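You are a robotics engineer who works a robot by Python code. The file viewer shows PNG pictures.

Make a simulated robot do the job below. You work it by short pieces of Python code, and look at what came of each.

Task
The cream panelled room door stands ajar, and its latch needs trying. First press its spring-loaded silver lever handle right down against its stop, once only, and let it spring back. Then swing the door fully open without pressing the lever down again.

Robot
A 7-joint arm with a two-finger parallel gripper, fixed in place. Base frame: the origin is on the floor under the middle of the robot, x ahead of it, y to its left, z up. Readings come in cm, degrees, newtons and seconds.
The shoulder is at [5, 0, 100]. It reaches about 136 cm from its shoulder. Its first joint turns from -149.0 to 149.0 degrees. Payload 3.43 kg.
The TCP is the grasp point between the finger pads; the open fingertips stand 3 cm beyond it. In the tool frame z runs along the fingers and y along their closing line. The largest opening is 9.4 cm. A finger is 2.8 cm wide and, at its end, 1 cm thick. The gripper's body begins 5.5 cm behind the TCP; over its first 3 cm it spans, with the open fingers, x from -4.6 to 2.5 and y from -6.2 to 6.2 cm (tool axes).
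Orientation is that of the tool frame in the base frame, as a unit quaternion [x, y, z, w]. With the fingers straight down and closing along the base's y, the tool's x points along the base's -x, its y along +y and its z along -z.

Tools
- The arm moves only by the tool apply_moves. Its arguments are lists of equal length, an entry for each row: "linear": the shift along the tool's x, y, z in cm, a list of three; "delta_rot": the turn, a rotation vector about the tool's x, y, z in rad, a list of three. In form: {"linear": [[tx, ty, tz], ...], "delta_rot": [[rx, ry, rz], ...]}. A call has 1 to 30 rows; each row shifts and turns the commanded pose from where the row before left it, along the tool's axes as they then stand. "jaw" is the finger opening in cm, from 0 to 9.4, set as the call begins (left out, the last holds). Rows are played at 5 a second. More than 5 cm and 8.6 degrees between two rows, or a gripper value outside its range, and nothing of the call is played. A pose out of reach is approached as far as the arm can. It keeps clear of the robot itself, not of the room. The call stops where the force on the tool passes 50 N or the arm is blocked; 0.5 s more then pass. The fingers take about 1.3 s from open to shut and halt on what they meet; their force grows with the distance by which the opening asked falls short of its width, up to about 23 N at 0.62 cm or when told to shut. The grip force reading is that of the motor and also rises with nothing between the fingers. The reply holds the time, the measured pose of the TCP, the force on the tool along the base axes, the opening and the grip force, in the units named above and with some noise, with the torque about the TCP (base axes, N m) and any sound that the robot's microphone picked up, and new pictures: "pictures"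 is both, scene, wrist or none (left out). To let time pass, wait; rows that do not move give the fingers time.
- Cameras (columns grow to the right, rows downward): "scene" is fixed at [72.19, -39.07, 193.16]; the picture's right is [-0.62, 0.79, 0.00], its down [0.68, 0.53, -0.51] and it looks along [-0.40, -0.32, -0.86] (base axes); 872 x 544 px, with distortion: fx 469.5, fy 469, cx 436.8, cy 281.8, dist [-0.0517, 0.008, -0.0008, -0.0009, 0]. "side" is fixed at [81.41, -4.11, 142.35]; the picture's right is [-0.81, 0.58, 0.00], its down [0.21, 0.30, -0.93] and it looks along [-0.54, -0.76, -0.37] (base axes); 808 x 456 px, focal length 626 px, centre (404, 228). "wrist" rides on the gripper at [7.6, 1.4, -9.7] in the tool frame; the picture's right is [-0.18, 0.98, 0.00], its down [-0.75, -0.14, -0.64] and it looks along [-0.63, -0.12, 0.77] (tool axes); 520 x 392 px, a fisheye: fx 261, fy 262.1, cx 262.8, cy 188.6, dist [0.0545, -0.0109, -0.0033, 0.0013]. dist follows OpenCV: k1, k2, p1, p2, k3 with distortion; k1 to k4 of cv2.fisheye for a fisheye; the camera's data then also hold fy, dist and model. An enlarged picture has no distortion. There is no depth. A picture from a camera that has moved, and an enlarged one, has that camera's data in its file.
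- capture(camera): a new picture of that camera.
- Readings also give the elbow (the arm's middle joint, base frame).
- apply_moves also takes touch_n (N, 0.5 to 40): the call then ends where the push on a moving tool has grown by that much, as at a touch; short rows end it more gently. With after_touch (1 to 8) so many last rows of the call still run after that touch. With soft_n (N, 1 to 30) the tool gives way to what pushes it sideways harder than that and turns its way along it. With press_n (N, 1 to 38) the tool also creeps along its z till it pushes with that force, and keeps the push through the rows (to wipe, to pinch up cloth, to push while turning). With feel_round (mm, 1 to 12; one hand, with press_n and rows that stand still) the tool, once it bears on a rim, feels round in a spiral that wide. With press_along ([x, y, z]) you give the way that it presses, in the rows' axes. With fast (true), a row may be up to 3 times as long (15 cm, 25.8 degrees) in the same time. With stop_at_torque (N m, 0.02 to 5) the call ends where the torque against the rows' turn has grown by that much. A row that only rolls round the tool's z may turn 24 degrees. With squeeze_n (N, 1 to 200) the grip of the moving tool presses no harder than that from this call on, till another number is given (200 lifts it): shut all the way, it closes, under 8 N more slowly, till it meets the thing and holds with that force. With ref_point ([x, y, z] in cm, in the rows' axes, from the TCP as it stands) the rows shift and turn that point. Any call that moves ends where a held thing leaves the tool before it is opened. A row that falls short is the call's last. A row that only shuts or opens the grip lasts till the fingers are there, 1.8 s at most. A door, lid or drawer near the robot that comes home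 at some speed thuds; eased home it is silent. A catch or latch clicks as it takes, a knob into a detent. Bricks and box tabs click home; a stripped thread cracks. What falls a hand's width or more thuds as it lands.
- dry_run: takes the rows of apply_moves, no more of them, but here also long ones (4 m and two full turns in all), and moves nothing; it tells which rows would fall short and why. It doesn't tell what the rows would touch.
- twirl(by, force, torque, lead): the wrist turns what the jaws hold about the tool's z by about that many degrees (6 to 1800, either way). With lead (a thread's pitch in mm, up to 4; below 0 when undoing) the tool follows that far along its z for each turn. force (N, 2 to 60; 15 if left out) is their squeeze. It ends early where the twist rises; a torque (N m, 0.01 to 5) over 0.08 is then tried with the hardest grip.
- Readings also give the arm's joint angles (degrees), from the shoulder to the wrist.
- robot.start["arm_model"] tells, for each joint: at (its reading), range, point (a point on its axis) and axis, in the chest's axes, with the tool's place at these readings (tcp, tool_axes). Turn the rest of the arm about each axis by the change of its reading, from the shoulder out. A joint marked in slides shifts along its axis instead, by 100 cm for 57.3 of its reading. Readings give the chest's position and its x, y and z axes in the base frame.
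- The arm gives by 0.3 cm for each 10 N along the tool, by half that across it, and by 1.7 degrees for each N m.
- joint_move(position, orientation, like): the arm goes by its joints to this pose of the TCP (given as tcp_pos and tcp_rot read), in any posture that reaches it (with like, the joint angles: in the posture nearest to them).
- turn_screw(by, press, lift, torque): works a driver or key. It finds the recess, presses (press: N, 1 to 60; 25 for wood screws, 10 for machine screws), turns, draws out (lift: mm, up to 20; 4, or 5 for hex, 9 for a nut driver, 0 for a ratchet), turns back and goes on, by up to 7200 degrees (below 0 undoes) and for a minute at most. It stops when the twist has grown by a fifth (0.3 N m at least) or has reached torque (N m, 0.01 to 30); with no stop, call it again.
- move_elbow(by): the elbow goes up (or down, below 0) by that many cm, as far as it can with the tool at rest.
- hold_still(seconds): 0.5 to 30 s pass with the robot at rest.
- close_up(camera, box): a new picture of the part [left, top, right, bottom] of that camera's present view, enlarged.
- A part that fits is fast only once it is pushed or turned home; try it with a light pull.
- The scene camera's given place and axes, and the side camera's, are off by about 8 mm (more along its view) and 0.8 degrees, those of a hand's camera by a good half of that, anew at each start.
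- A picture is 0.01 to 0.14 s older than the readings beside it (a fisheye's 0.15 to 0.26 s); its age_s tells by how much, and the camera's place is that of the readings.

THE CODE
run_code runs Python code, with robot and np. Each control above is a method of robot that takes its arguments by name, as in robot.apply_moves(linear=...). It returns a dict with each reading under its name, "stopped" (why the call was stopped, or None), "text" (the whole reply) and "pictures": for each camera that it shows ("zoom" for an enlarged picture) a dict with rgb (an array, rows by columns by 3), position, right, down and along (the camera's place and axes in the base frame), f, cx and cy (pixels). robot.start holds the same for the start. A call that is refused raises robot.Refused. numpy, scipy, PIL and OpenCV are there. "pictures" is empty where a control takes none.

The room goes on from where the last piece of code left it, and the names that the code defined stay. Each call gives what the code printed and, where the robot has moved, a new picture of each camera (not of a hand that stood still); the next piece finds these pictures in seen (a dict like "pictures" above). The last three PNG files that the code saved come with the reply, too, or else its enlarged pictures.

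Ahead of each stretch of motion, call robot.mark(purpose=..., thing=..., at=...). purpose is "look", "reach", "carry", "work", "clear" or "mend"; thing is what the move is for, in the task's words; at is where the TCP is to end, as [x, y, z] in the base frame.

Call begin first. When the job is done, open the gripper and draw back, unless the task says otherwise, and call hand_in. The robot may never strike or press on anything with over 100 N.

Request:
begin()

```text
The code runs in /workdir/runs/start0.
time_s: 0.0
tcp_pos: [-35.47, -72.48, 116.34]
tcp_rot: [0.0, 1.0, 0.0, -0.001]
force: [0.6, -0.5, -0.6]
wrist_torque: [0.01, 0.01, 0.01]
opening: 9.4
finger_force: 0.0
joint angles: [119.2, 113.6, 10.9, 12.4, 0.0, -113.6, -119.2]
elbow: [-31.21, -64.32, 132.17]
chest position: [0.01, -0.02, 99.99]
chest axes: [[1.0, 0.0, 0.0], [0.0, 1.0, 0.0], [0.0, 0.0, 1.0]]
at 0 s; pictures: scene, wrist, side
```

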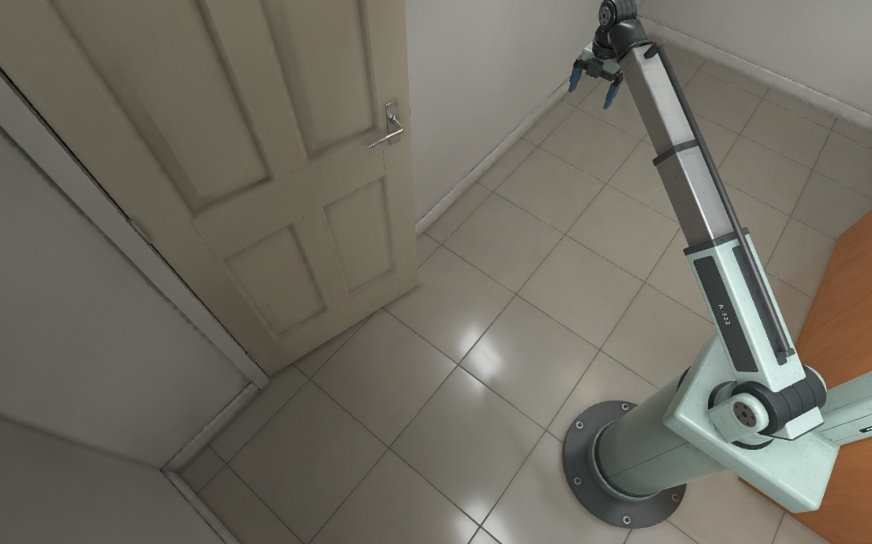

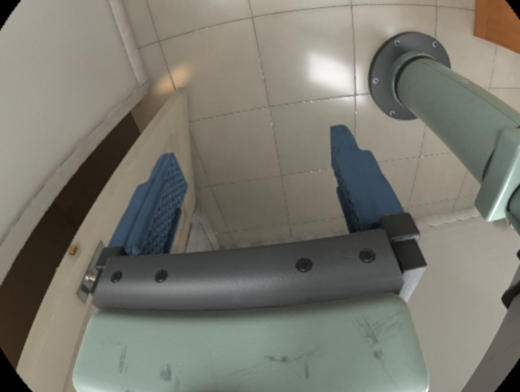

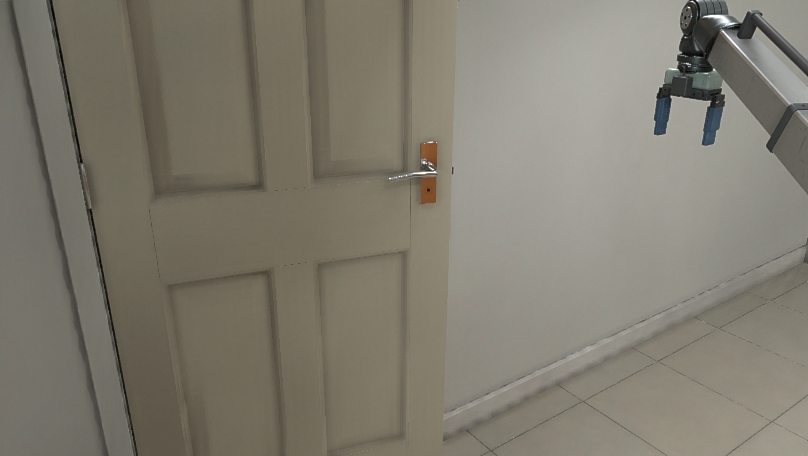

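```python
import json
from PIL import Image
s=robot.start
print(s.keys())
for k,v in s.items():
    if k not in('pictures',): print(k,v)
for c,p in s['pictures'].items():
    print(c,{k:(v if k!='rgb' else v.shape) for k,v in p.items()})
a=robot.close_up(camera='scene',box=[340,85,440,165])
b=robot.close_up(camera='side',box=[360,125,490,220])
for r in (a,b):
    print({k:(v if k!='rgb' else v.shape) for k,v in r['pictures']['zoom'].items()})
```

```text
dict_keys(['stopped', 'text', 'time_s', 'tcp_pos', 'tcp_rot', 'force', 'wrist_torque', 'opening', 'finger_force', 'joint angles', 'elbow', 'chest position', 'chest axes', 'pictures', 'arm_model'])
stopped None
text time_s: 0.0
tcp_pos: [-35.47, -72.48, 116.34]
tcp_rot: [0.0, 1.0, 0.0, -0.001]
force: [0.6, -0.5, -0.6]
wrist_torque: [0.01, 0.01, 0.01]
opening: 9.4
finger_force: 0.0
joint angles: [119.2, 113.6, 10.9, 12.4, 0.0, -113.6, -119.2]
elbow: [-31.21, -64.32, 132.17]
chest position: [0.01, -0.02, 99.99]
chest axes: [[1.0, 0.0, 0.0], [0.0, 1.0, 0.0], [0.0, 0.0, 1.0]]
time_s 0.0
tcp_pos [-35.47, -72.48, 116.34]
tcp_rot [0.0, 1.0, 0.0, -0.001]
force [0.6, -0.5, -0.6]
wrist_torque [0.01, 0.01, 0.01]
opening 9.4
finger_force 0.0
joint angles [119.2, 113.6, 10.9, 12.4, 0.0, -113.6, -119.2]
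elbow [-31.21, -64.32, 132.17]
chest position [0.01, -0.02, 99.99]
chest axes [[1.0, 0.0, 0.0], [0.0, 1.0, 0.0], [0.0, 0.0, 1.0]]
arm_model {'at': [119.16, 113.58, 10.87, 12.41, 0.0, -113.58, -119.16], 'range': [[-147.0, 147.0], [38.0, 138.0], [0.0, 19.0], [0.0, 19.0], [-164.0, 164.0], [-115.0, 115.0], [-172.0, 172.0]], 'point': [[5.0, 0.0, -13.0], [5.0, 0.0, 0.0], [-20.44, -45.6, 22.79], [-31.0, -64.53, 32.25], [-31.0, -64.53, 32.25], [-35.47, -72.54, 36.25], [-35.47, -72.54, 29.75]], 'axis': [[0.0, 0.0, -1.0], [-0.8733, 0.4872, 0.0], [-0.4465, -0.8004, 0.4], [-0.4465, -0.8004, 0.4], [-0.4465, -0.8004, 0.4], [-0.8733, 0.4872, 0.0001], [0.0, 0.0, -1.0]], 'slides': [False, False, True, True, False, False, False], 'tcp': [-35.47, -72.53, 16.25], 'tool_axes': [[-1.0, 0.0, 0.0], [0.0, 1.0, 0.0], [0.0, 0.0, -1.0]]}
scene {'position': array([ 72.19, -39.07, 193.16]), 'right': array([-0.6158,  0.7879,  0.    ]), 'down': array([ 0.6762,  0.5285, -0.5133]), 'along': array([-0.4044, -0.3161, -0.8582]), 'f': 469.5, 'cx': 436.8, 'cy': 281.8, 'fy': 469.0, 'dist': array([-0.0517,  0.008 , -0.0008, -0.0009,  0.    ]), 'model': 'radial', 'age_s': 0.066, 'rgb': (544, 872, 3)}
wrist {'position': array([-43.1 , -71.05, 126.  ]), 'right': array([ 0.1849,  0.9828, -0.    ]), 'down': array([ 0.7531, -0.1417,  0.6425]), 'along': array([ 0.6314, -0.1188, -0.7663]), 'f': 261.0, 'cx': 262.8, 'cy': 188.6, 'fy': 262.1, 'dist': array([ 0.0545, -0.0109, -0.0033,  0.0013]), 'model': 'fisheye', 'age_s': 0.211, 'rgb': (392, 520, 3)}
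side {'position': array([ 81.41,  -4.11, 142.35]), 'right': array([-0.8147,  0.5799,  0.    ]), 'down': array([ 0.2127,  0.2989, -0.9303]), 'along': array([-0.5394, -0.7579, -0.3669]), 'f': 626.4, 'cx': 404.0, 'cy': 228.0, 'age_s': 0.08, 'rgb': (456, 808, 3)}
{'position': array([ 72.19, -39.07, 193.16]), 'right': array([-0.6158,  0.7879,  0.    ]), 'down': array([ 0.6762,  0.5285, -0.5133]), 'along': array([-0.4044, -0.3161, -0.8582]), 'f': 3130.4, 'cx': 750.6, 'cy': 1326.4, 'age_s': 0.066, 'rgb': (545, 872, 3)}
{'position': array([ 81.41,  -4.11, 142.35]), 'right': array([-0.8147,  0.5799,  0.    ]), 'down': array([ 0.2127,  0.2989, -0.9303]), 'along': array([-0.5394, -0.7579, -0.3669]), 'f': 3006.8, 'cx': 303.2, 'cy': 494.4, 'age_s': 0.08, 'rgb': (456, 808, 3)}
at 0 s; pictures: 002_zoom.png, 003_zoom.png
```

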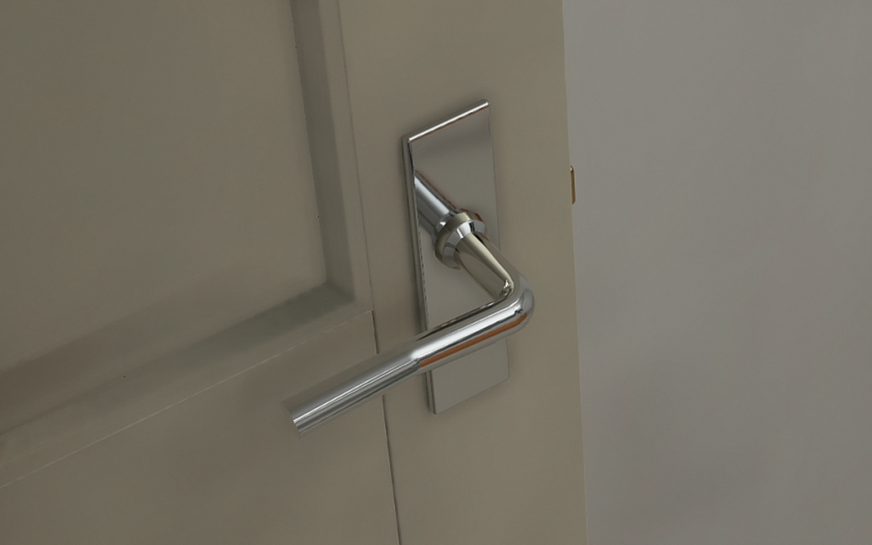

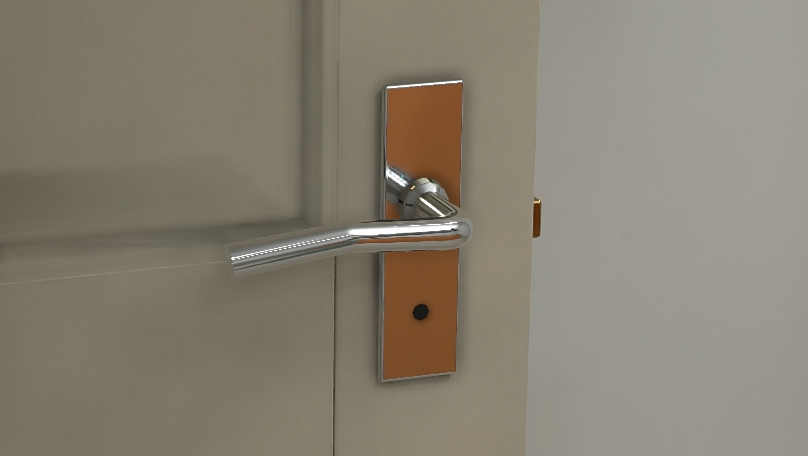

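```python
import cv2
from scipy.spatial.transform import Rotation as Rot
np.set_printoptions(precision=2,suppress=True,linewidth=160)
def ray(p,u,v):
    f=p['f'];fy=p.get('fy',f)
    if 'dist' in p and p.get('model')=='radial':
        K=np.array([[f,0,p['cx']],[0,fy,p['cy']],[0,0,1]])
        x,y=cv2.undistortPoints(np.array([[[u,v]]],float),K,np.array(p['dist']))[0,0]
    elif p.get('model')=='fisheye':
        K=np.array([[f,0,p['cx']],[0,fy,p['cy']],[0,0,1]])
        x,y=cv2.fisheye.undistortPoints(np.array([[[u,v]]],float),K,np.array(p['dist']))[0,0]
    else:
        x=(u-p['cx'])/f;y=(v-p['cy'])/fy
    d=x*np.array(p['right'])+y*np.array(p['down'])+np.array(p['along'])
    return np.array(p['position'],float),d/np.linalg.norm(d)
def proj(p,X):
    X=np.atleast_2d(X).astype(float)-p['position']
    c=np.stack([X@p['right'],X@p['down'],X@p['along']],1)
    f=p['f'];fy=p.get('fy',f)
    K=np.array([[f,0,p['cx']],[0,fy,p['cy']],[0,0,1]])
    if p.get('model')=='radial':
        return cv2.projectPoints(c,np.zeros(3),np.zeros(3),K,np.array(p['dist']))[0][:,0]
    if p.get('model')=='fisheye':
        return cv2.fisheye.projectPoints(c[None],np.zeros(3),np.zeros(3),K,np.array(p['dist']))[0][0]
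    return np.stack([f*c[:,0]/c[:,2]+p['cx'],fy*c[:,1]/c[:,2]+p['cy']],1)
def tri(*rs):
    A=np.zeros((3,3));b=np.zeros(3)
    for o,d in rs:
        M=np.eye(3)-np.outer(d,d);A+=M;b+=M@o
    X=np.linalg.solve(A,b)
    return X,[round(float(np.linalg.norm(np.cross(X-o,d))),2) for o,d in rs]
def onz(r,z):
    o,d=r;return o+d*(z-o[2])/d[2]
zs=a['pictures']['zoom'];zd=b['pictures']['zoom']
S0=s['pictures']['scene'];D0=s['pictures']['side'];W0=s['pictures']['wrist']
for n,p,q in [('plate TL',(409,139),(386,87)),('plate TR',(488,100),(463,81)),('plate BL',(436,413),(383,381)),('plate BR',(508,378),(456,373)),('tip',(294,419),(232,260)),('bend',(415,357),(350,236)),('elbow',(517,302),(456,232)),('rose',(458,238),(424,200)),('latch top',(572,167),(538,199)),('latch bot',(574,203),(537,237))]:
    print(n,*tri(ray(zs,*p),ray(zd,*q)))
print('door bottom free',onz(ray(S0,419,286),0.8))
print('door bottom hinge',onz(ray(S0,270,376),0.8))
print('wall bottoms',onz(ray(S0,418,235),0),onz(ray(S0,570,92),0),onz(ray(S0,258,392),0),onz(ray(S0,175,472),0),onz(ray(S0,238,543),0), onz(ray(S0,872,130),0),onz(ray(S0,660,42),0))
print('cupboard',onz(ray(S0,740,478),0),onz(ray(S0,830,543),0))
for c in ('scene','side','wrist'):
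    im=Image.fromarray(s['pictures'][c]['rgb']);im.resize((im.width*2,im.height*2),Image.LANCZOS).save(c+'0.png')
```

```text
plate TL [  -4.   -116.79  107.69] [0.29, 0.29]
plate TR [  -7.97 -115.89  107.59] [0.27, 0.27]
plate BL [  -4.22 -117.17   92.58] [0.23, 0.23]
plate BR [  -7.99 -116.08   92.55] [0.22, 0.22]
tip [   6.4  -114.74  101.39] [0.27, 0.27]
bend [   1.19 -112.59  102.17] [0.28, 0.28]
elbow [  -4.5  -111.87  101.55] [0.25, 0.25]
rose [  -5.75 -116.12  101.91] [0.18, 0.18]
latch top [ -13.22 -116.19  100.75] [0.3, 0.3]
latch bot [ -13.29 -116.27   98.73] [0.3, 0.3]
door bottom free [ -11.42 -115.15    0.8 ]
door bottom hinge [  62.82 -137.25    0.8 ]
wall bottoms [ -34.86 -134.91    0.  ] [-183.68 -130.3     0.  ] [  70.8  -136.33    0.  ] [ 113.29 -137.48    0.  ] [113.96 -98.75   0.  ] [-275.89   37.74    0.  ] [-274.83 -107.42    0.  ]
cupboard [-21.32  39.29   0.  ] [-19.57  75.89   0.  ]
at 0 s; pictures: scene0.png, side0.png, wrist0.png
```

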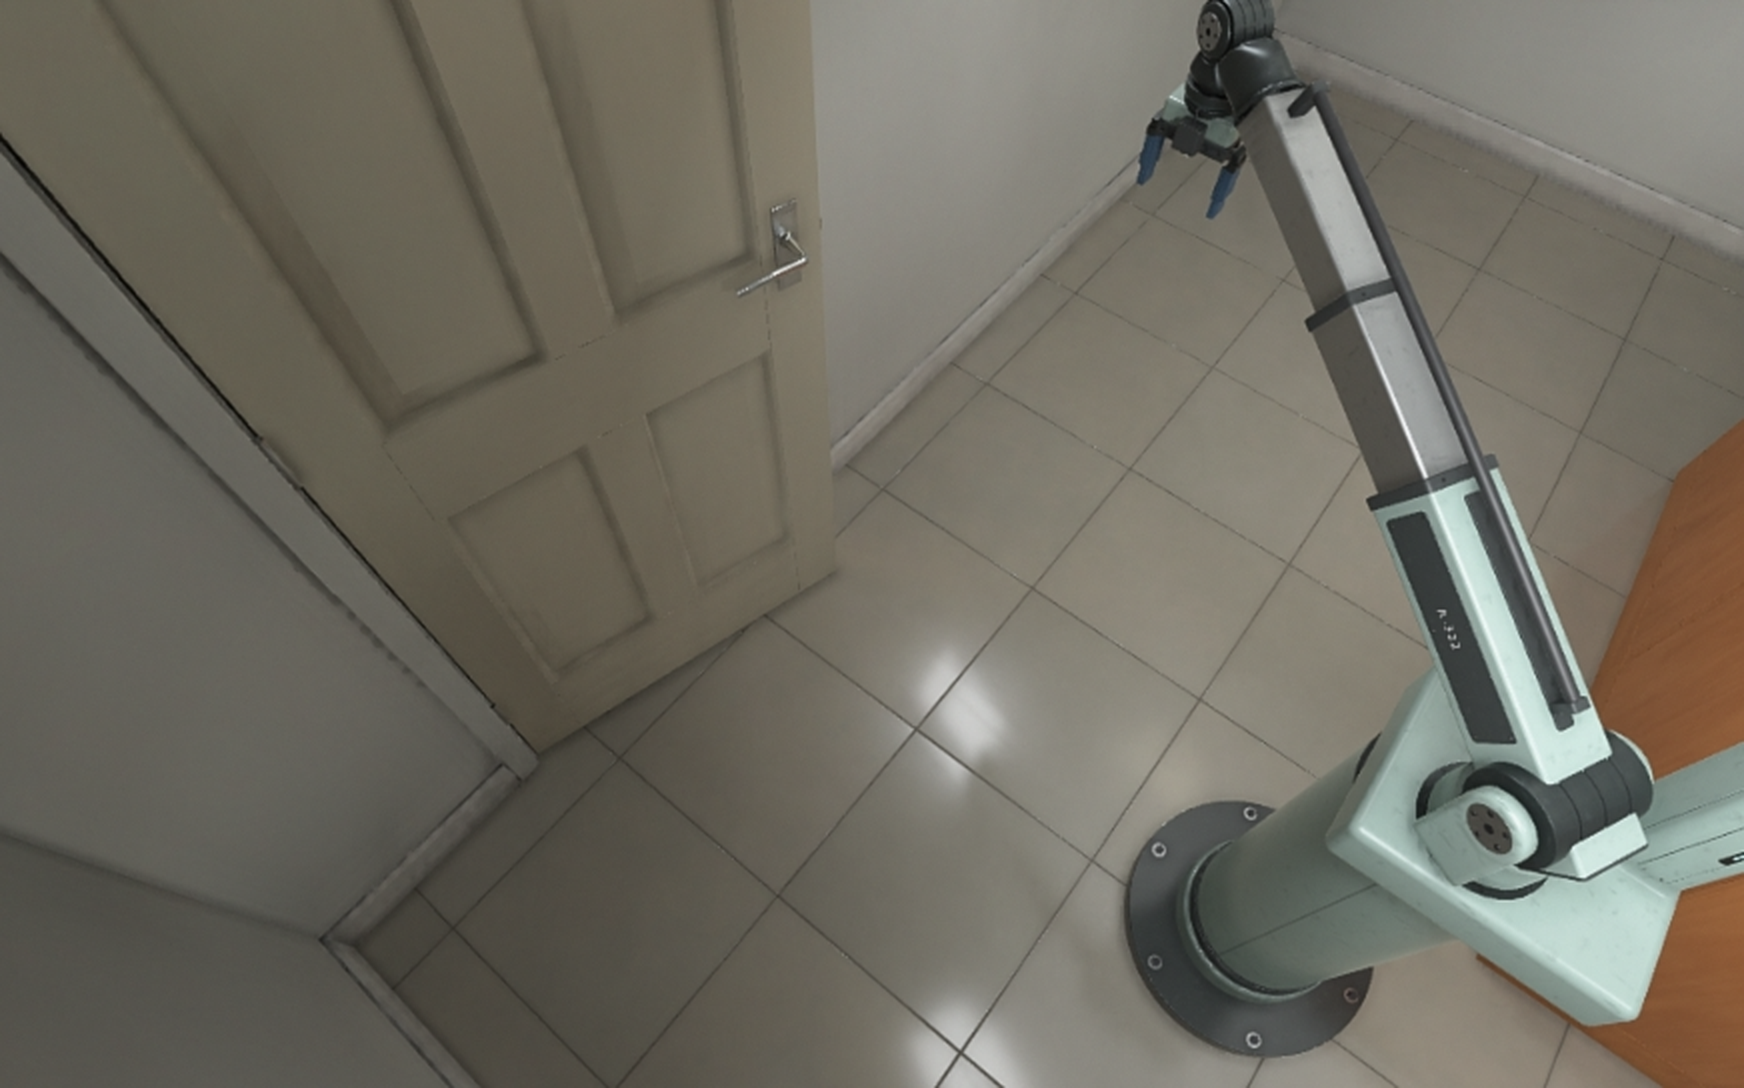

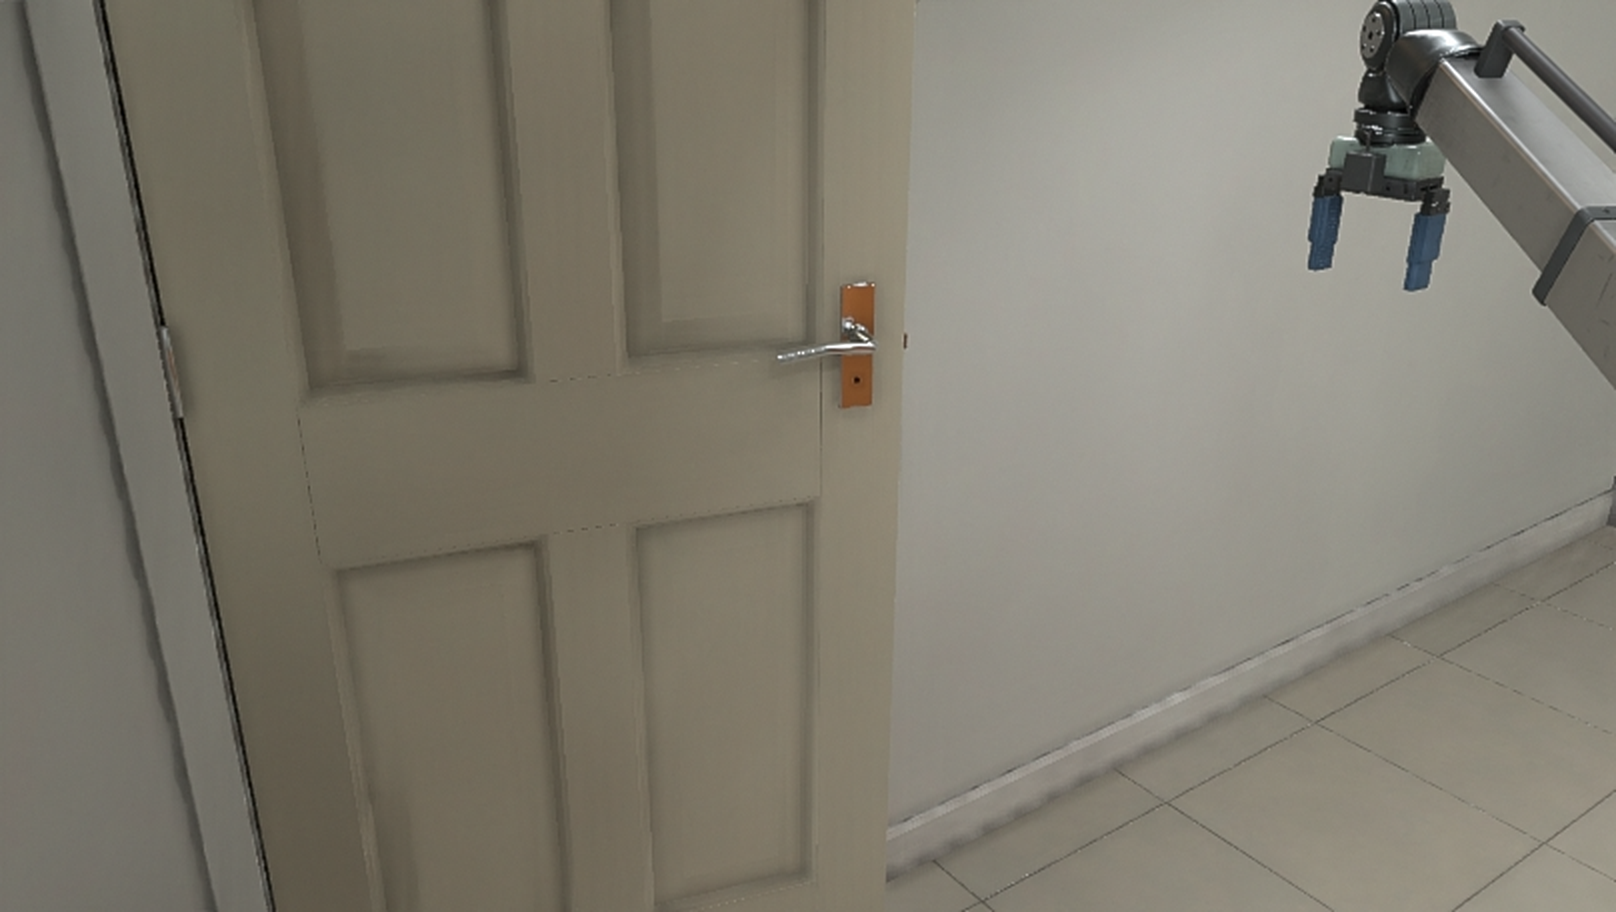

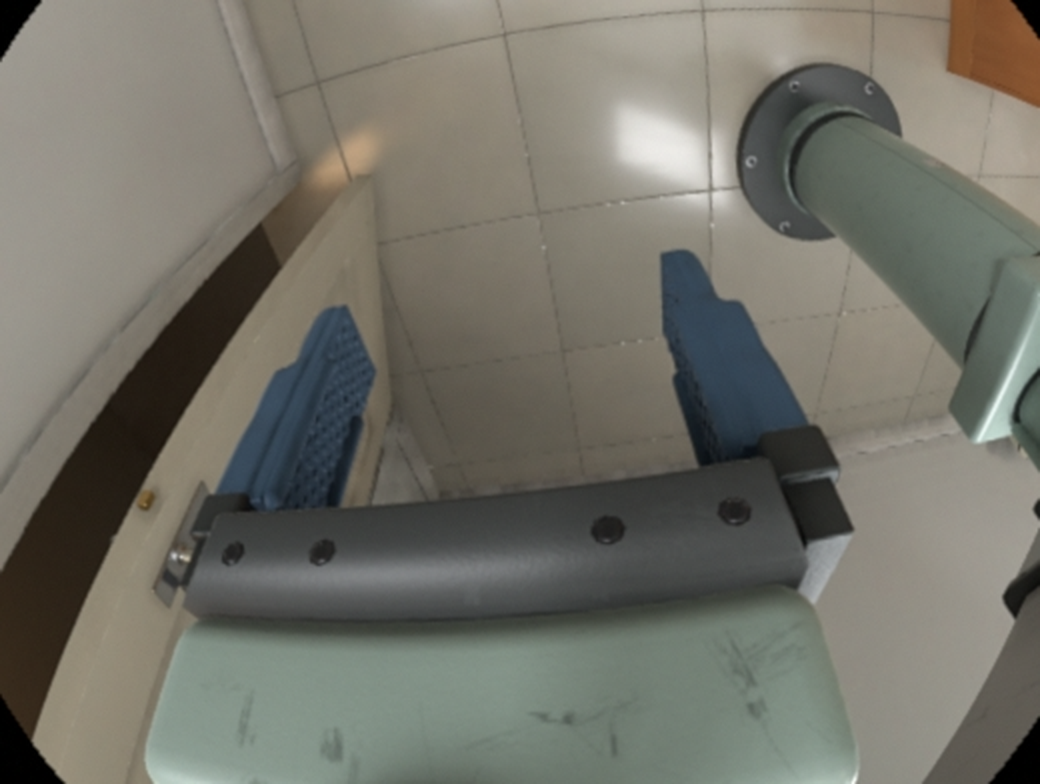

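```python
def zoom(cam,box,name=None):
    z=robot.close_up(camera=cam,box=box)['pictures']['zoom']
    if name: Image.fromarray(z['rgb']).save(name)
    return z
zh1=zoom('scene',[90,195,190,265],'h1.png')
zh2=zoom('side',[30,145,160,225],'h2.png')
zh3=zoom('scene',[215,330,325,400],'h3.png')
```

```text
at 0 s; pictures: h1.png, h2.png, h3.png
```

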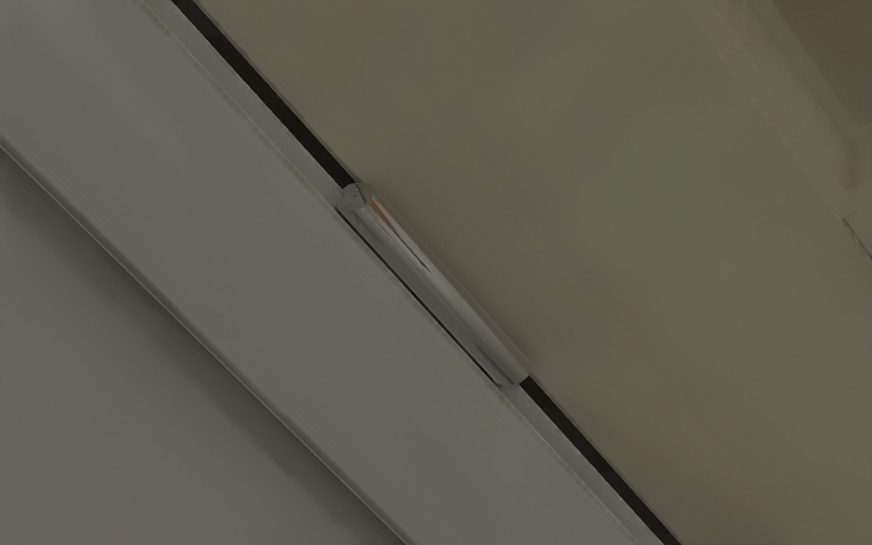

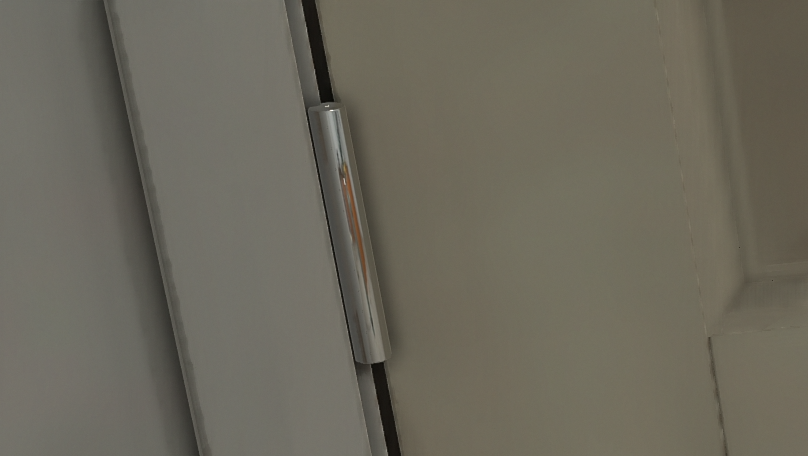

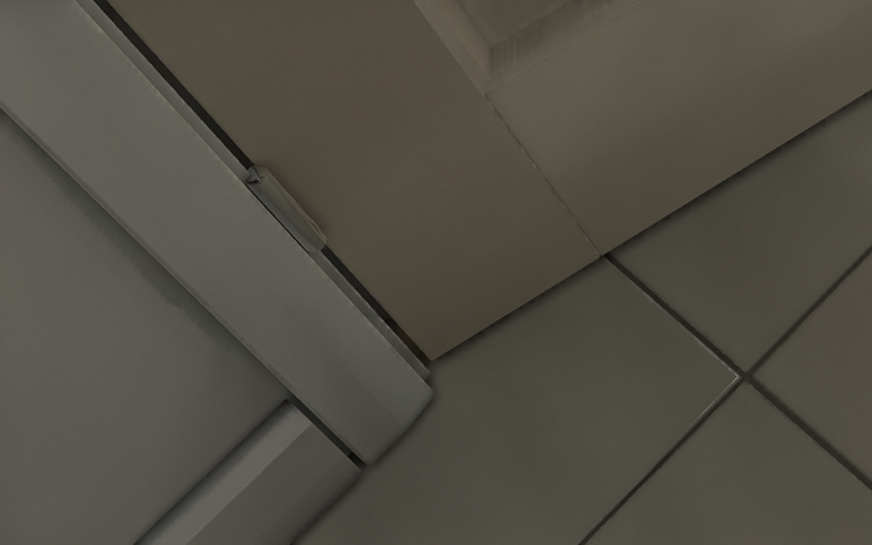

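```python
zg1=zoom('scene',[540,30,660,120],'g1.png')
zg2=zoom('side',[620,60,760,155],'g2.png')
zg3=zoom('wrist',[30,210,150,320],'g3.png')
```

```text
at 0 s; pictures: g1.png, g2.png, g3.png
```

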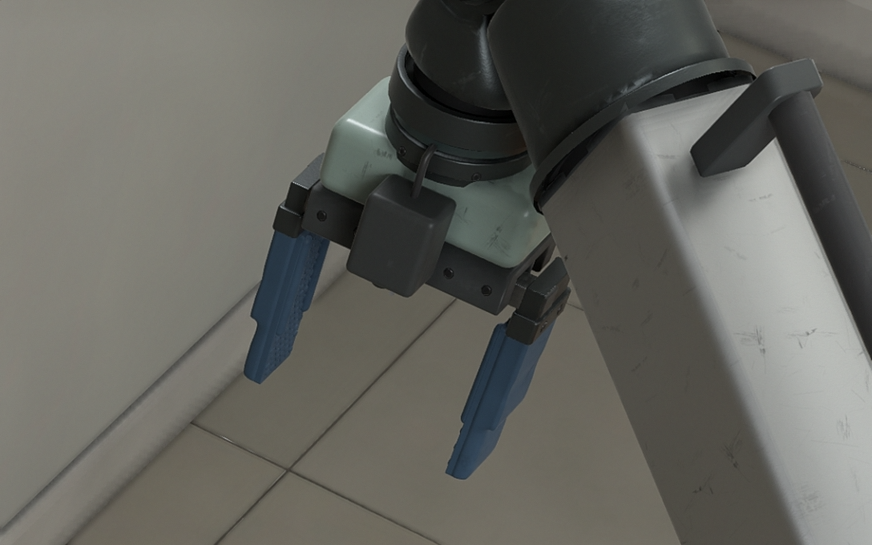

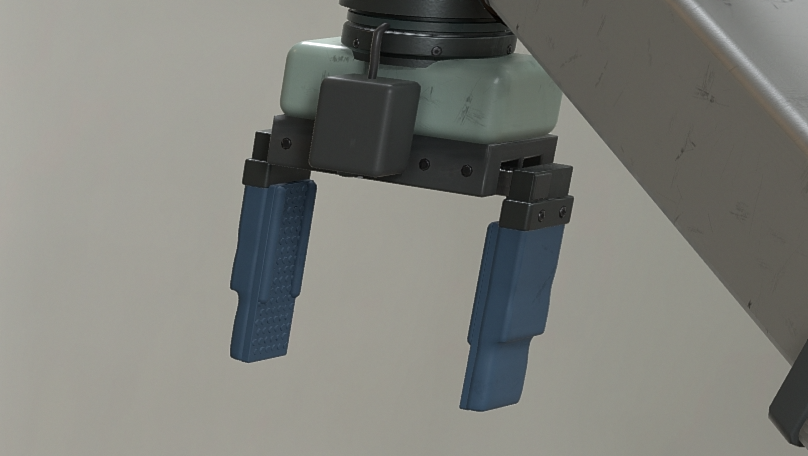

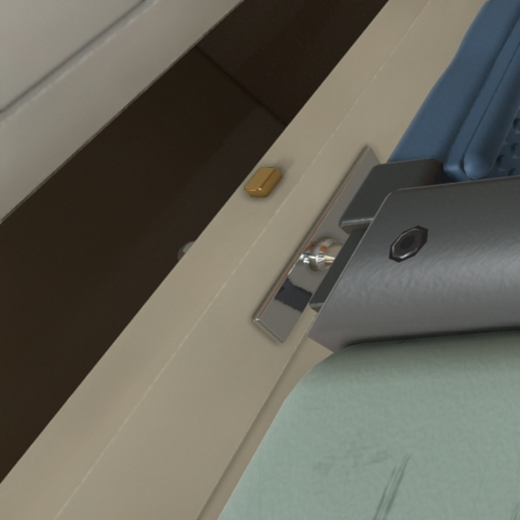

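```python
print('hinge top',*tri(ray(zh1,357,196),ray(zh2,329,106)))
print('hinge bot',*tri(ray(zh1,514,371),ray(zh2,373,359)))
print('tipL',*tri(ray(zg1,268,366),ray(zg2,259,356)))
print('tipR',*tri(ray(zg1,470,462),ray(zg2,490,406)))
print('plateTR',*tri(ray(zs,488,100),ray(zd,463,81),ray(zg3,257,320)))
print('plateBR',*tri(ray(zs,508,378),ray(zd,456,373),ray(zg3,370,147)))
for uv in [(917,730),(779,895),(617,762),(454,929),(1033,588),(1200,700),(1094,860),(961,1052),(884,490),(1131,468),(988,384),(1289,563),(1212,368),(1074,294),(1287,282)]:
    print(uv,onz(ray(S0,uv[0]/2-.25,uv[1]/2-.25),0))
for uv in [(1168,803),(1438,656),(1316,721)]:
    print(uv,onz(ray(D0,uv[0]/2-.25,uv[1]/2-.25),0))
for uv in [(538,212),(711,190),(504,34),(704,10),(319,82),(564,350),(424,371),(874,13)]:
    print(uv,onz(ray(W0,uv[0]/2-.25,uv[1]/2-.25),0))
zb1=zoom('scene',[530,390,730,540],'b1.png')
zb2=zoom('wrist',[355,20,465,130],'b2.png')
zb3=zoom('side',[430,330,808,456],'b3.png')
```

```text
hinge top [  63.68 -136.16  109.35] [0.44, 0.44]
hinge bot [  63.75 -136.54  100.12] [0.48, 0.48]
tipL [-34.99 -76.88 113.1 ] [0.09, 0.09]
tipR [-34.85 -66.42 113.03] [0.03, 0.03]
plateTR [  -7.63 -115.51  107.77] [0.33, 0.26, 0.13]
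plateBR [  -7.53 -115.62   92.98] [0.27, 0.29, 0.12]
(917, 730) [  8.55 -76.99   0.  ]
(779, 895) [ 53.39 -77.77   0.  ]
(617, 762) [  53.96 -123.11    0.  ]
(454, 929) [  98.35 -123.72    0.  ]
(1033, 588) [-36.78 -76.53   0.  ]
(1200, 700) [-35.67 -31.42   0.  ]
(1094, 860) [  8.91 -31.8    0.  ]
(961, 1052) [ 54.21 -32.67   0.  ]
(884, 490) [ -37.5  -121.65    0.  ]
(1131, 468) [-82.09 -75.96  -0.  ]
(988, 384) [ -82.83 -120.96    0.  ]
(1289, 563) [-81.02 -31.09   0.  ]
(1212, 368) [-126.32  -75.45   -0.  ]
(1074, 294) [-127.19 -120.83    0.  ]
(1287, 282) [-171.63  -73.6     0.  ]
(1168, 803) [ -81.5  -120.15    0.  ]
(1438, 656) [-171.45 -119.89    0.  ]
(1316, 721) [-126.95 -120.32    0.  ]
(538, 212) [  7.38 -77.46   0.  ]
(711, 190) [  8.   -32.41   0.  ]
(504, 34) [-37.2  -77.13   0.  ]
(704, 10) [-36.84 -31.79   0.  ]
(319, 82) [ -37.4  -121.84    0.  ]
(564, 350) [ 52.14 -77.31   0.  ]
(424, 371) [  52.08 -121.69    0.  ]
(874, 13) [-36.26  13.19   0.  ]
at 0 s; pictures: b1.png, b2.png, b3.png
```

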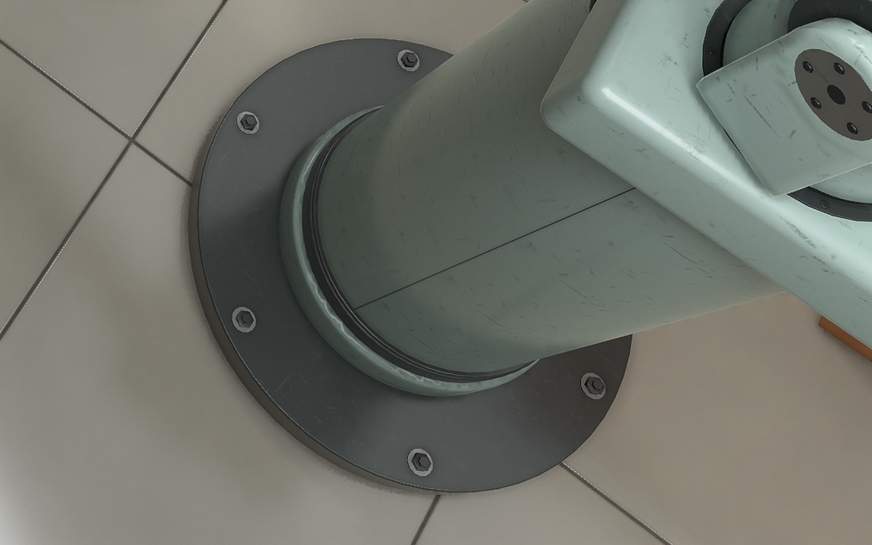

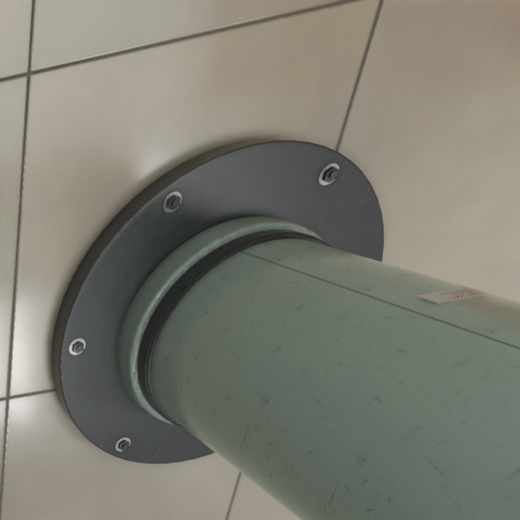

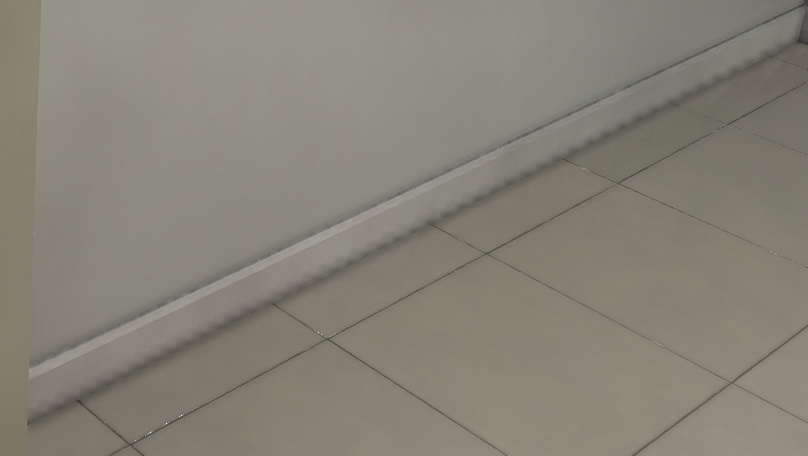

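```python
from scipy.optimize import least_squares
def corr(p,c):
    q=dict(p);R=Rot.from_rotvec(c[3:]).as_matrix()
    q['position']=np.array(p['position'])+c[:3]
    for k in('right','down','along'):q[k]=R@np.array(p[k])
    return q
h=lambda u,v:(u/2-.25,v/2-.25)
tiles=[(0,S0,h(*uv),ij,0.6) for uv,ij in [((917,730),(0,0)),((779,895),(1,0)),((617,762),(1,-1)),((454,929),(2,-1)),((1033,588),(-1,0)),((1200,700),(-1,1)),((1094,860),(0,1)),((961,1052),(1,1)),((884,490),(-1,-1)),((1131,468),(-2,0)),((988,384),(-2,-1)),((1289,563),(-2,1)),((1212,368),(-3,0)),((1074,294),(-3,-1))]]
tiles+=[(0,zh3,(745,376),(1,-1),2),(0,zb1,(132,139),(0,1),1.5),(1,zb3,(328,338),(-2,-1),1),(1,zb3,(487,253),(-3,-1),1),(1,zb3,(618,183),(-4,-1),1),(1,zb3,(732,381),(-3,0),1),(1,zb3,(131,443),(-1,-1),1)]
tiles+=[(2,W0,h(*uv),ij,0.8) for uv,ij in [((538,212),(0,0)),((711,190),(0,1)),((504,34),(-1,0)),((704,10),(-1,1)),((319,82),(-1,-1)),((564,350),(1,0)),((424,371),(1,-1)),((874,13),(-1,2))]]
tiles+=[(2,zb2,(29,73),(-1,1),2),(2,zb2,(8,398),(0,1),2)]
bolts=[(0,zb1,(408,60),-2),(0,zb1,(248,123),-1),(0,zb1,(244,320),0),(0,zb1,(420,462),1),(0,zb1,(593,386),2),(2,zb2,(123,444),0),(2,zb2,(77,347),-1),(2,zb2,(173,202),-2),(2,zb2,(329,174),-3)]
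free={'TL':[(0,zs,(409,139)),(1,zd,(386,87))],'TR':[(0,zs,(488,100)),(1,zd,(463,81)),(2,zg3,(257,320))],'BL':[(0,zs,(436,413)),(1,zd,(383,381))],'BR':[(0,zs,(508,378)),(1,zd,(456,373)),(2,zg3,(370,147))],
'tip':[(0,zs,(294,419)),(1,zd,(232,260))],'bend':[(0,zs,(418,357)),(1,zd,(350,236))],'elbow':[(0,zs,(517,302)),(1,zd,(456,232))],
'ht':[(0,zh1,(357,196)),(1,zh2,(329,106))],'hb':[(0,zh1,(514,371)),(1,zh2,(373,359))],'rail':[(0,zh1,(843,220)),(1,zh2,(709,337))],'rail2':[(0,zs,(372,311)),(1,zd,(336,252))],
's1':[(0,zg1,(321,216)),(1,zg2,(287,143))],'s2':[(0,zg1,(486,290)),(1,zg2,(467,171))],
'tL':[(0,zg1,(268,366)),(1,zg2,(259,356))],'tR':[(0,zg1,(470,462)),(1,zg2,(490,406))]}
names=list(free)
X0=np.concatenate([tri(*[ray(p,*uv) for _,p,uv in free[n]])[0] for n in names])
def res(x):
    C=x[:18].reshape(3,6);tx,ty,ta,tsz,br,ba,bz=x[18:25];P=dict(zip(names,x[25:].reshape(-1,3)))
    r=[]
    for i,k in enumerate((1,1,.55)): r+=list(C[i,:3]/(.6*k))+list(C[i,3:]/np.radians(.5*k))
    for ci,p,uv,ij,sg in tiles:
        X=[tx+tsz*(ij[0]*np.cos(ta)-ij[1]*np.sin(ta)),ty+tsz*(ij[0]*np.sin(ta)+ij[1]*np.cos(ta)),0]
        r+=list((proj(corr(p,C[ci]),X)[0]-uv)/sg)
    for ci,p,uv,k in bolts:
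        an=ba+k*np.pi/3
        r+=list((proj(corr(p,C[ci]),[br*np.cos(an),br*np.sin(an),bz])[0]-uv)/2)
    for n in names:
        for ci,p,uv in free[n]: r+=list((proj(corr(p,C[ci]),P[n])[0]-uv)/2)
    r+=list((P['tL']-[-35.47,-72.5-5.2,113.3])/.2)+list((P['tR']-[-35.47,-72.5+5.2,113.3])/.2)
    r+=list((P['ht']-P['hb'])[:2]/.1)+list((P['TL']-P['BL'])[:2]/.1)+list((P['TR']-P['BR'])[:2]/.1)+[(P['rail'][2]-P['rail2'][2])/.15]
    return np.array(r)
x0=np.concatenate([np.zeros(18),[8,-77,0,45,20,-.5,2.5],X0])
sol=least_squares(res,x0,loss='soft_l1',x_scale='jac')
x=sol.x;CC=x[:18].reshape(3,6)
print(CC[:,:3],np.degrees(CC[:,3:]),x[18:25],np.degrees(x[20]),np.degrees(x[23]),np.sqrt(np.mean(sol.fun**2)))
P=dict(zip(names,x[25:].reshape(-1,3)))
for n in names:print(n,P[n])
S=corr(S0,CC[0])
print(onz(ray(S,419,286),0.8),onz(ray(corr(zh3,CC[0]),433,360),0.8))
d=P['rail2']-P['rail'];print(np.degrees(np.arctan2(d[1],-d[0])))
```

```text
[[ 0.24 -0.19  0.43]
 [-0.66 -0.19 -0.12]
 [-0.8   0.16  0.59]] [[ 0.6   0.32  0.66]
 [ 0.1   0.24  0.28]
 [ 0.25 -0.18  0.41]] [  7.88 -76.12  -0.    45.29  21.52  -0.55   4.61] -0.010956887042761569 -31.415548619359587 0.5940225272612747
TL [  -3.51 -116.74  107.86]
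TR [  -7.35 -115.77  107.86]
BL [  -3.53 -116.73   93.05]
BR [  -7.34 -115.76   93.  ]
tip [   6.96 -114.38  101.68]
bend [   1.69 -112.26  102.48]
elbow [  -4.   -111.73  101.84]
ht [  64.2  -134.7   109.51]
hb [  64.24 -134.73  100.54]
rail [  53.79 -132.38   99.9 ]
rail2 [  -1.3  -117.73   99.85]
s1 [-33.   -76.41 122.68]
s2 [-33.04 -68.56 122.64]
tL [-35.43 -77.66 113.28]
tR [-35.45 -67.2  113.25]
[ -11.4  -114.32    0.8 ] [  63.54 -135.27    0.8 ]
14.885492948695195
at 0 s; pictures: none, as the robot has not moved
```

```python
from scipy.spatial.transform import Slerp
AM=s['arm_model']
def fk(q):
    T=np.eye(4)
    for i in range(7):
        d=q[i]-AM['at'][i];ax=np.array(AM['axis'][i],float);ax/=np.linalg.norm(ax);M=np.eye(4)
        if AM['slides'][i]: M[:3,3]=ax*d*100/57.3
        else:
            R=Rot.from_rotvec(ax*np.radians(d)).as_matrix();p=np.array(AM['point'][i]);M[:3,:3]=R;M[:3,3]=p-R@p
        T=T@M
    return T[:3,:3]@np.array(AM['tcp'])+T[:3,3]+[0,0,100],T[:3,:3]@np.array(AM['tool_axes']).T
def ik(p,R,q0):
    q0=np.array(q0,float)
    def f(q):
        a,b=fk(q);return np.concatenate([a-p,30*Rot.from_matrix(b@R.T).as_rotvec(),1e-3*(q-q0)])
    return least_squares(f,q0).x
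def pose(r): return np.array(r['tcp_pos'],float),Rot.from_quat(r['tcp_rot']).as_matrix()
def rows(p0,R0,path):
    L=[];D=[]
    for p,R in path:
        L.append((R0.T@(p-p0)).tolist());D.append(Rot.from_matrix(R0.T@R).as_rotvec().tolist());p0,R0=p,R
    return dict(linear=L,delta_rot=D)
def stats(rw): return len(rw['linear']),np.linalg.norm(rw['linear'],axis=1).max(),np.degrees(np.linalg.norm(rw['delta_rot'],axis=1).max())
def ease(N,a=4,b=4):
    v=np.ones(N)
    for i in range(a): v[i]=min(v[i],(i+1)/(a+1))
    for i in range(b): v[N-1-i]=min(v[N-1-i],(i+1)/(b+1))
    return np.cumsum(v)/v.sum()
def bez(Ps,t):
    Ps=[np.array(p,float) for p in Ps]
    while len(Ps)>1: Ps=[(1-t)*a+t*b for a,b in zip(Ps,Ps[1:])]
    return Ps[0]
H=np.array([64.2,-134.7,0]);Z=np.array([0,0,1.])
U=lambda th:np.array([-np.cos(np.radians(th)),np.sin(np.radians(th)),0])
Nn=lambda th:np.array([np.sin(np.radians(th)),np.cos(np.radians(th)),0])
DP=lambda th,u,n,z:H+u*U(th)+n*Nn(th)+z*Z
def toD(th,X): return np.array([(X-H)@U(th),(X-H)@Nn(th),X[2]])
def frame(z,x=Z): return np.stack([x,np.cross(z,x),z],1)
th0=15.0
for n in ('TL','TR','tip','bend','elbow','rail','rail2'):print(n,toD(th0,P[n]))
p0,R0=pose(s)
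Rp=frame(-Nn(th0));p1=DP(th0,63.0,6.3,106.3)
sl=Slerp([0,1],Rot.from_matrix([R0,Rp]))
path=[(bez([p0,p1+14*Nn(th0)+8*U(th0)+4*Z,p1],t),sl(min(1,t/0.95)).as_matrix()) for t in ease(20,3,3)]
q=s['joint angles']
for p,R in path:
    q=ik(p,R,q);print(p,toD(th0,p+3*R[:,2]),q)
rw=rows(p0,R0,path);print(stats(rw))
print(robot.dry_run(**rw)['text'])
```

```text
TL [ 70.05  -0.18 107.86]
TR [ 74.02  -0.23 107.86]
tip [ 60.55   4.81 101.68]
bend [ 66.19   5.49 102.48]
elbow [ 71.82   4.54 101.84]
rail [10.65 -0.45 99.9 ]
rail2 [67.66 -0.56 99.85]
[-34.41 -73.19 116.16] [111.22  33.83 113.16] [ 118.13  113.63   10.77   12.27   -0.75 -112.23 -119.32]
[-32.33 -74.6  115.81] [108.93  32.88 112.82] [ 116.11  113.56   10.55   12.05   -2.09 -109.48 -119.57]
[-29.31 -76.69 115.29] [105.6   31.45 112.33] [ 113.14  113.34   10.27   11.77   -4.21 -105.32 -119.94]
[-25.48 -79.42 114.61] [101.35  29.54 111.71] [ 109.33  112.85    9.97   11.47   -7.21  -99.72 -120.41]
[-21.87 -82.09 113.94] [ 97.31  27.63 111.13] [ 105.74  112.15    9.74   11.24  -10.39  -94.04 -120.86]
[-18.49 -84.71 113.29] [ 93.47  25.72 110.6 ] [ 102.41  111.25    9.57   11.07  -13.71  -88.3  -121.28]
[-15.33 -87.26 112.65] [ 89.84  23.82 110.11] [  99.37  110.17    9.47   10.97  -17.15  -82.5  -121.66]
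[-12.39 -89.75 112.02] [ 86.41  21.92 109.66] [  96.65  108.93    9.42   10.92  -20.69  -76.63 -122.  ]
[ -9.68 -92.18 111.41] [ 83.19  20.04 109.25] [  94.26  107.57    9.43   10.93  -24.34  -70.7  -122.26]
[ -7.19 -94.56 110.81] [ 80.17  18.17 108.87] [  92.21  106.1     9.47   10.97  -28.12  -64.7  -122.42]
[ -4.92 -96.87 110.23] [ 77.36  16.32 108.52] [  90.5   104.56    9.57   11.07  -32.06  -58.64 -122.42]
[ -2.87 -99.12 109.66] [ 74.75  14.5  108.19] [  89.13  102.97    9.7    11.2   -36.22  -52.53 -122.2 ]
[  -1.05 -101.31  109.1 ] [ 72.34  12.7  107.9 ] [  88.08  101.36    9.87   11.37  -40.71  -46.36 -121.64]
[   0.55 -103.45  108.56] [ 70.14  10.92 107.62] [  87.35   99.74   10.08   11.58  -45.72  -40.17 -120.56]
[   1.92 -105.52  108.03] [ 68.15   9.18 107.35] [  86.91   98.15   10.34   11.84  -51.55  -33.99 -118.66]
[   3.07 -107.54  107.52] [ 66.36   7.46 107.1 ] [  86.76   96.6    10.63   12.13  -58.77  -27.88 -115.37]
[   4.   -109.49  107.02] [ 64.79   5.78 106.86] [  86.87   95.11   10.97   12.47  -68.53  -21.98 -109.56]
[   4.55 -110.92  106.66] [ 63.77   4.54 106.66] [  87.04   94.15   11.27   12.77  -77.43  -18.42 -103.22]
[   4.85 -111.85  106.42] [ 63.24   3.71 106.42] [  86.89   93.96   11.54   13.04  -78.09  -18.53 -102.54]
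[   4.98 -112.31  106.3 ] [ 63.    3.3 106.3] [  86.82   93.87   11.67   13.17  -78.41  -18.58 -102.21]
(20, np.float64(4.753123213688517), np.float64(6.9148238336755785))
every row is in reach
at 0 s; pictures: scene, wrist, side
```

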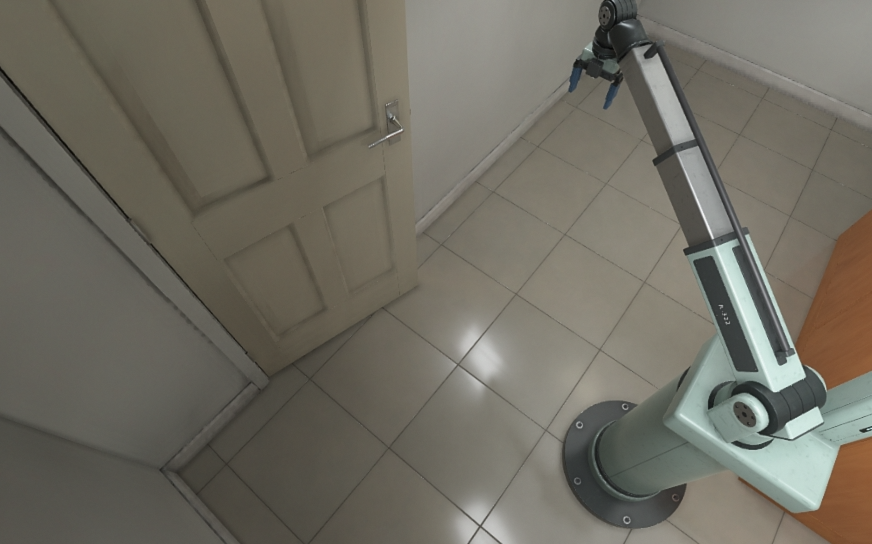

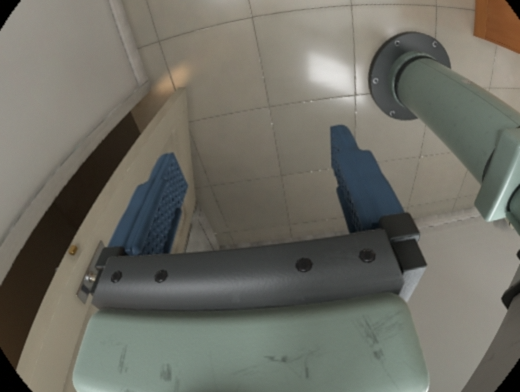

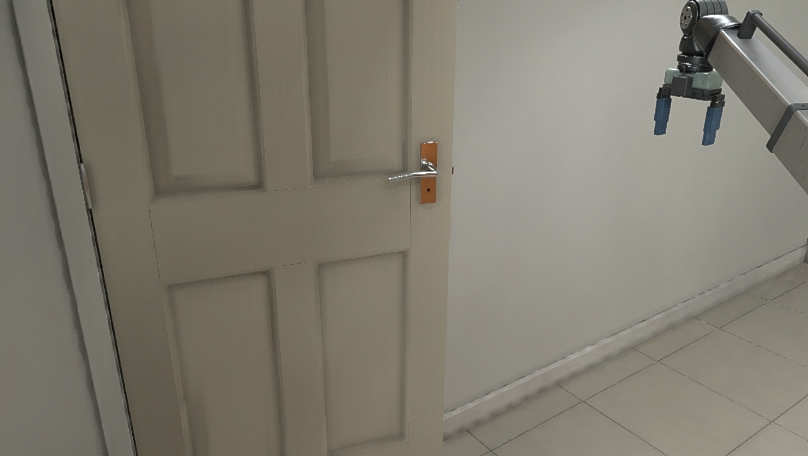

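```python
robot.mark(purpose='reach',thing='silver lever handle',at=p1.tolist())
r=robot.apply_moves(**rw,jaw=0)
print(r['text'])
cp,cR=path[-1]
z1=zoom('scene',[340,85,440,165],'a.png');z2=zoom('side',[360,125,490,220],'b.png');z3=zoom('wrist',[150,60,400,250],'c.png')
```

```text
time_s: 4.5
tcp_pos: [4.99, -112.45, 106.4]
tcp_rot: [-0.43, 0.562, -0.433, -0.559]
force: [1.2, 0.0, 0.8]
wrist_torque: [0.0, -0.06, -0.02]
opening: 0.0
finger_force: 17.8
joint angles: [86.8, 93.8, 11.8, 13.1, -78.2, -18.5, -102.1]
elbow: [9.71, -82.86, 105.67]
joints allow a turn about the tool's z of: [270.0, -70.0]
chest position: [0.01, -0.02, 99.99]
chest axes: [[1.0, 0.0, 0.0], [0.0, 1.0, 0.0], [0.0, 0.0, 1.0]]
at 4 s; pictures: scene, wrist, side, a.png, b.png, c.png
```

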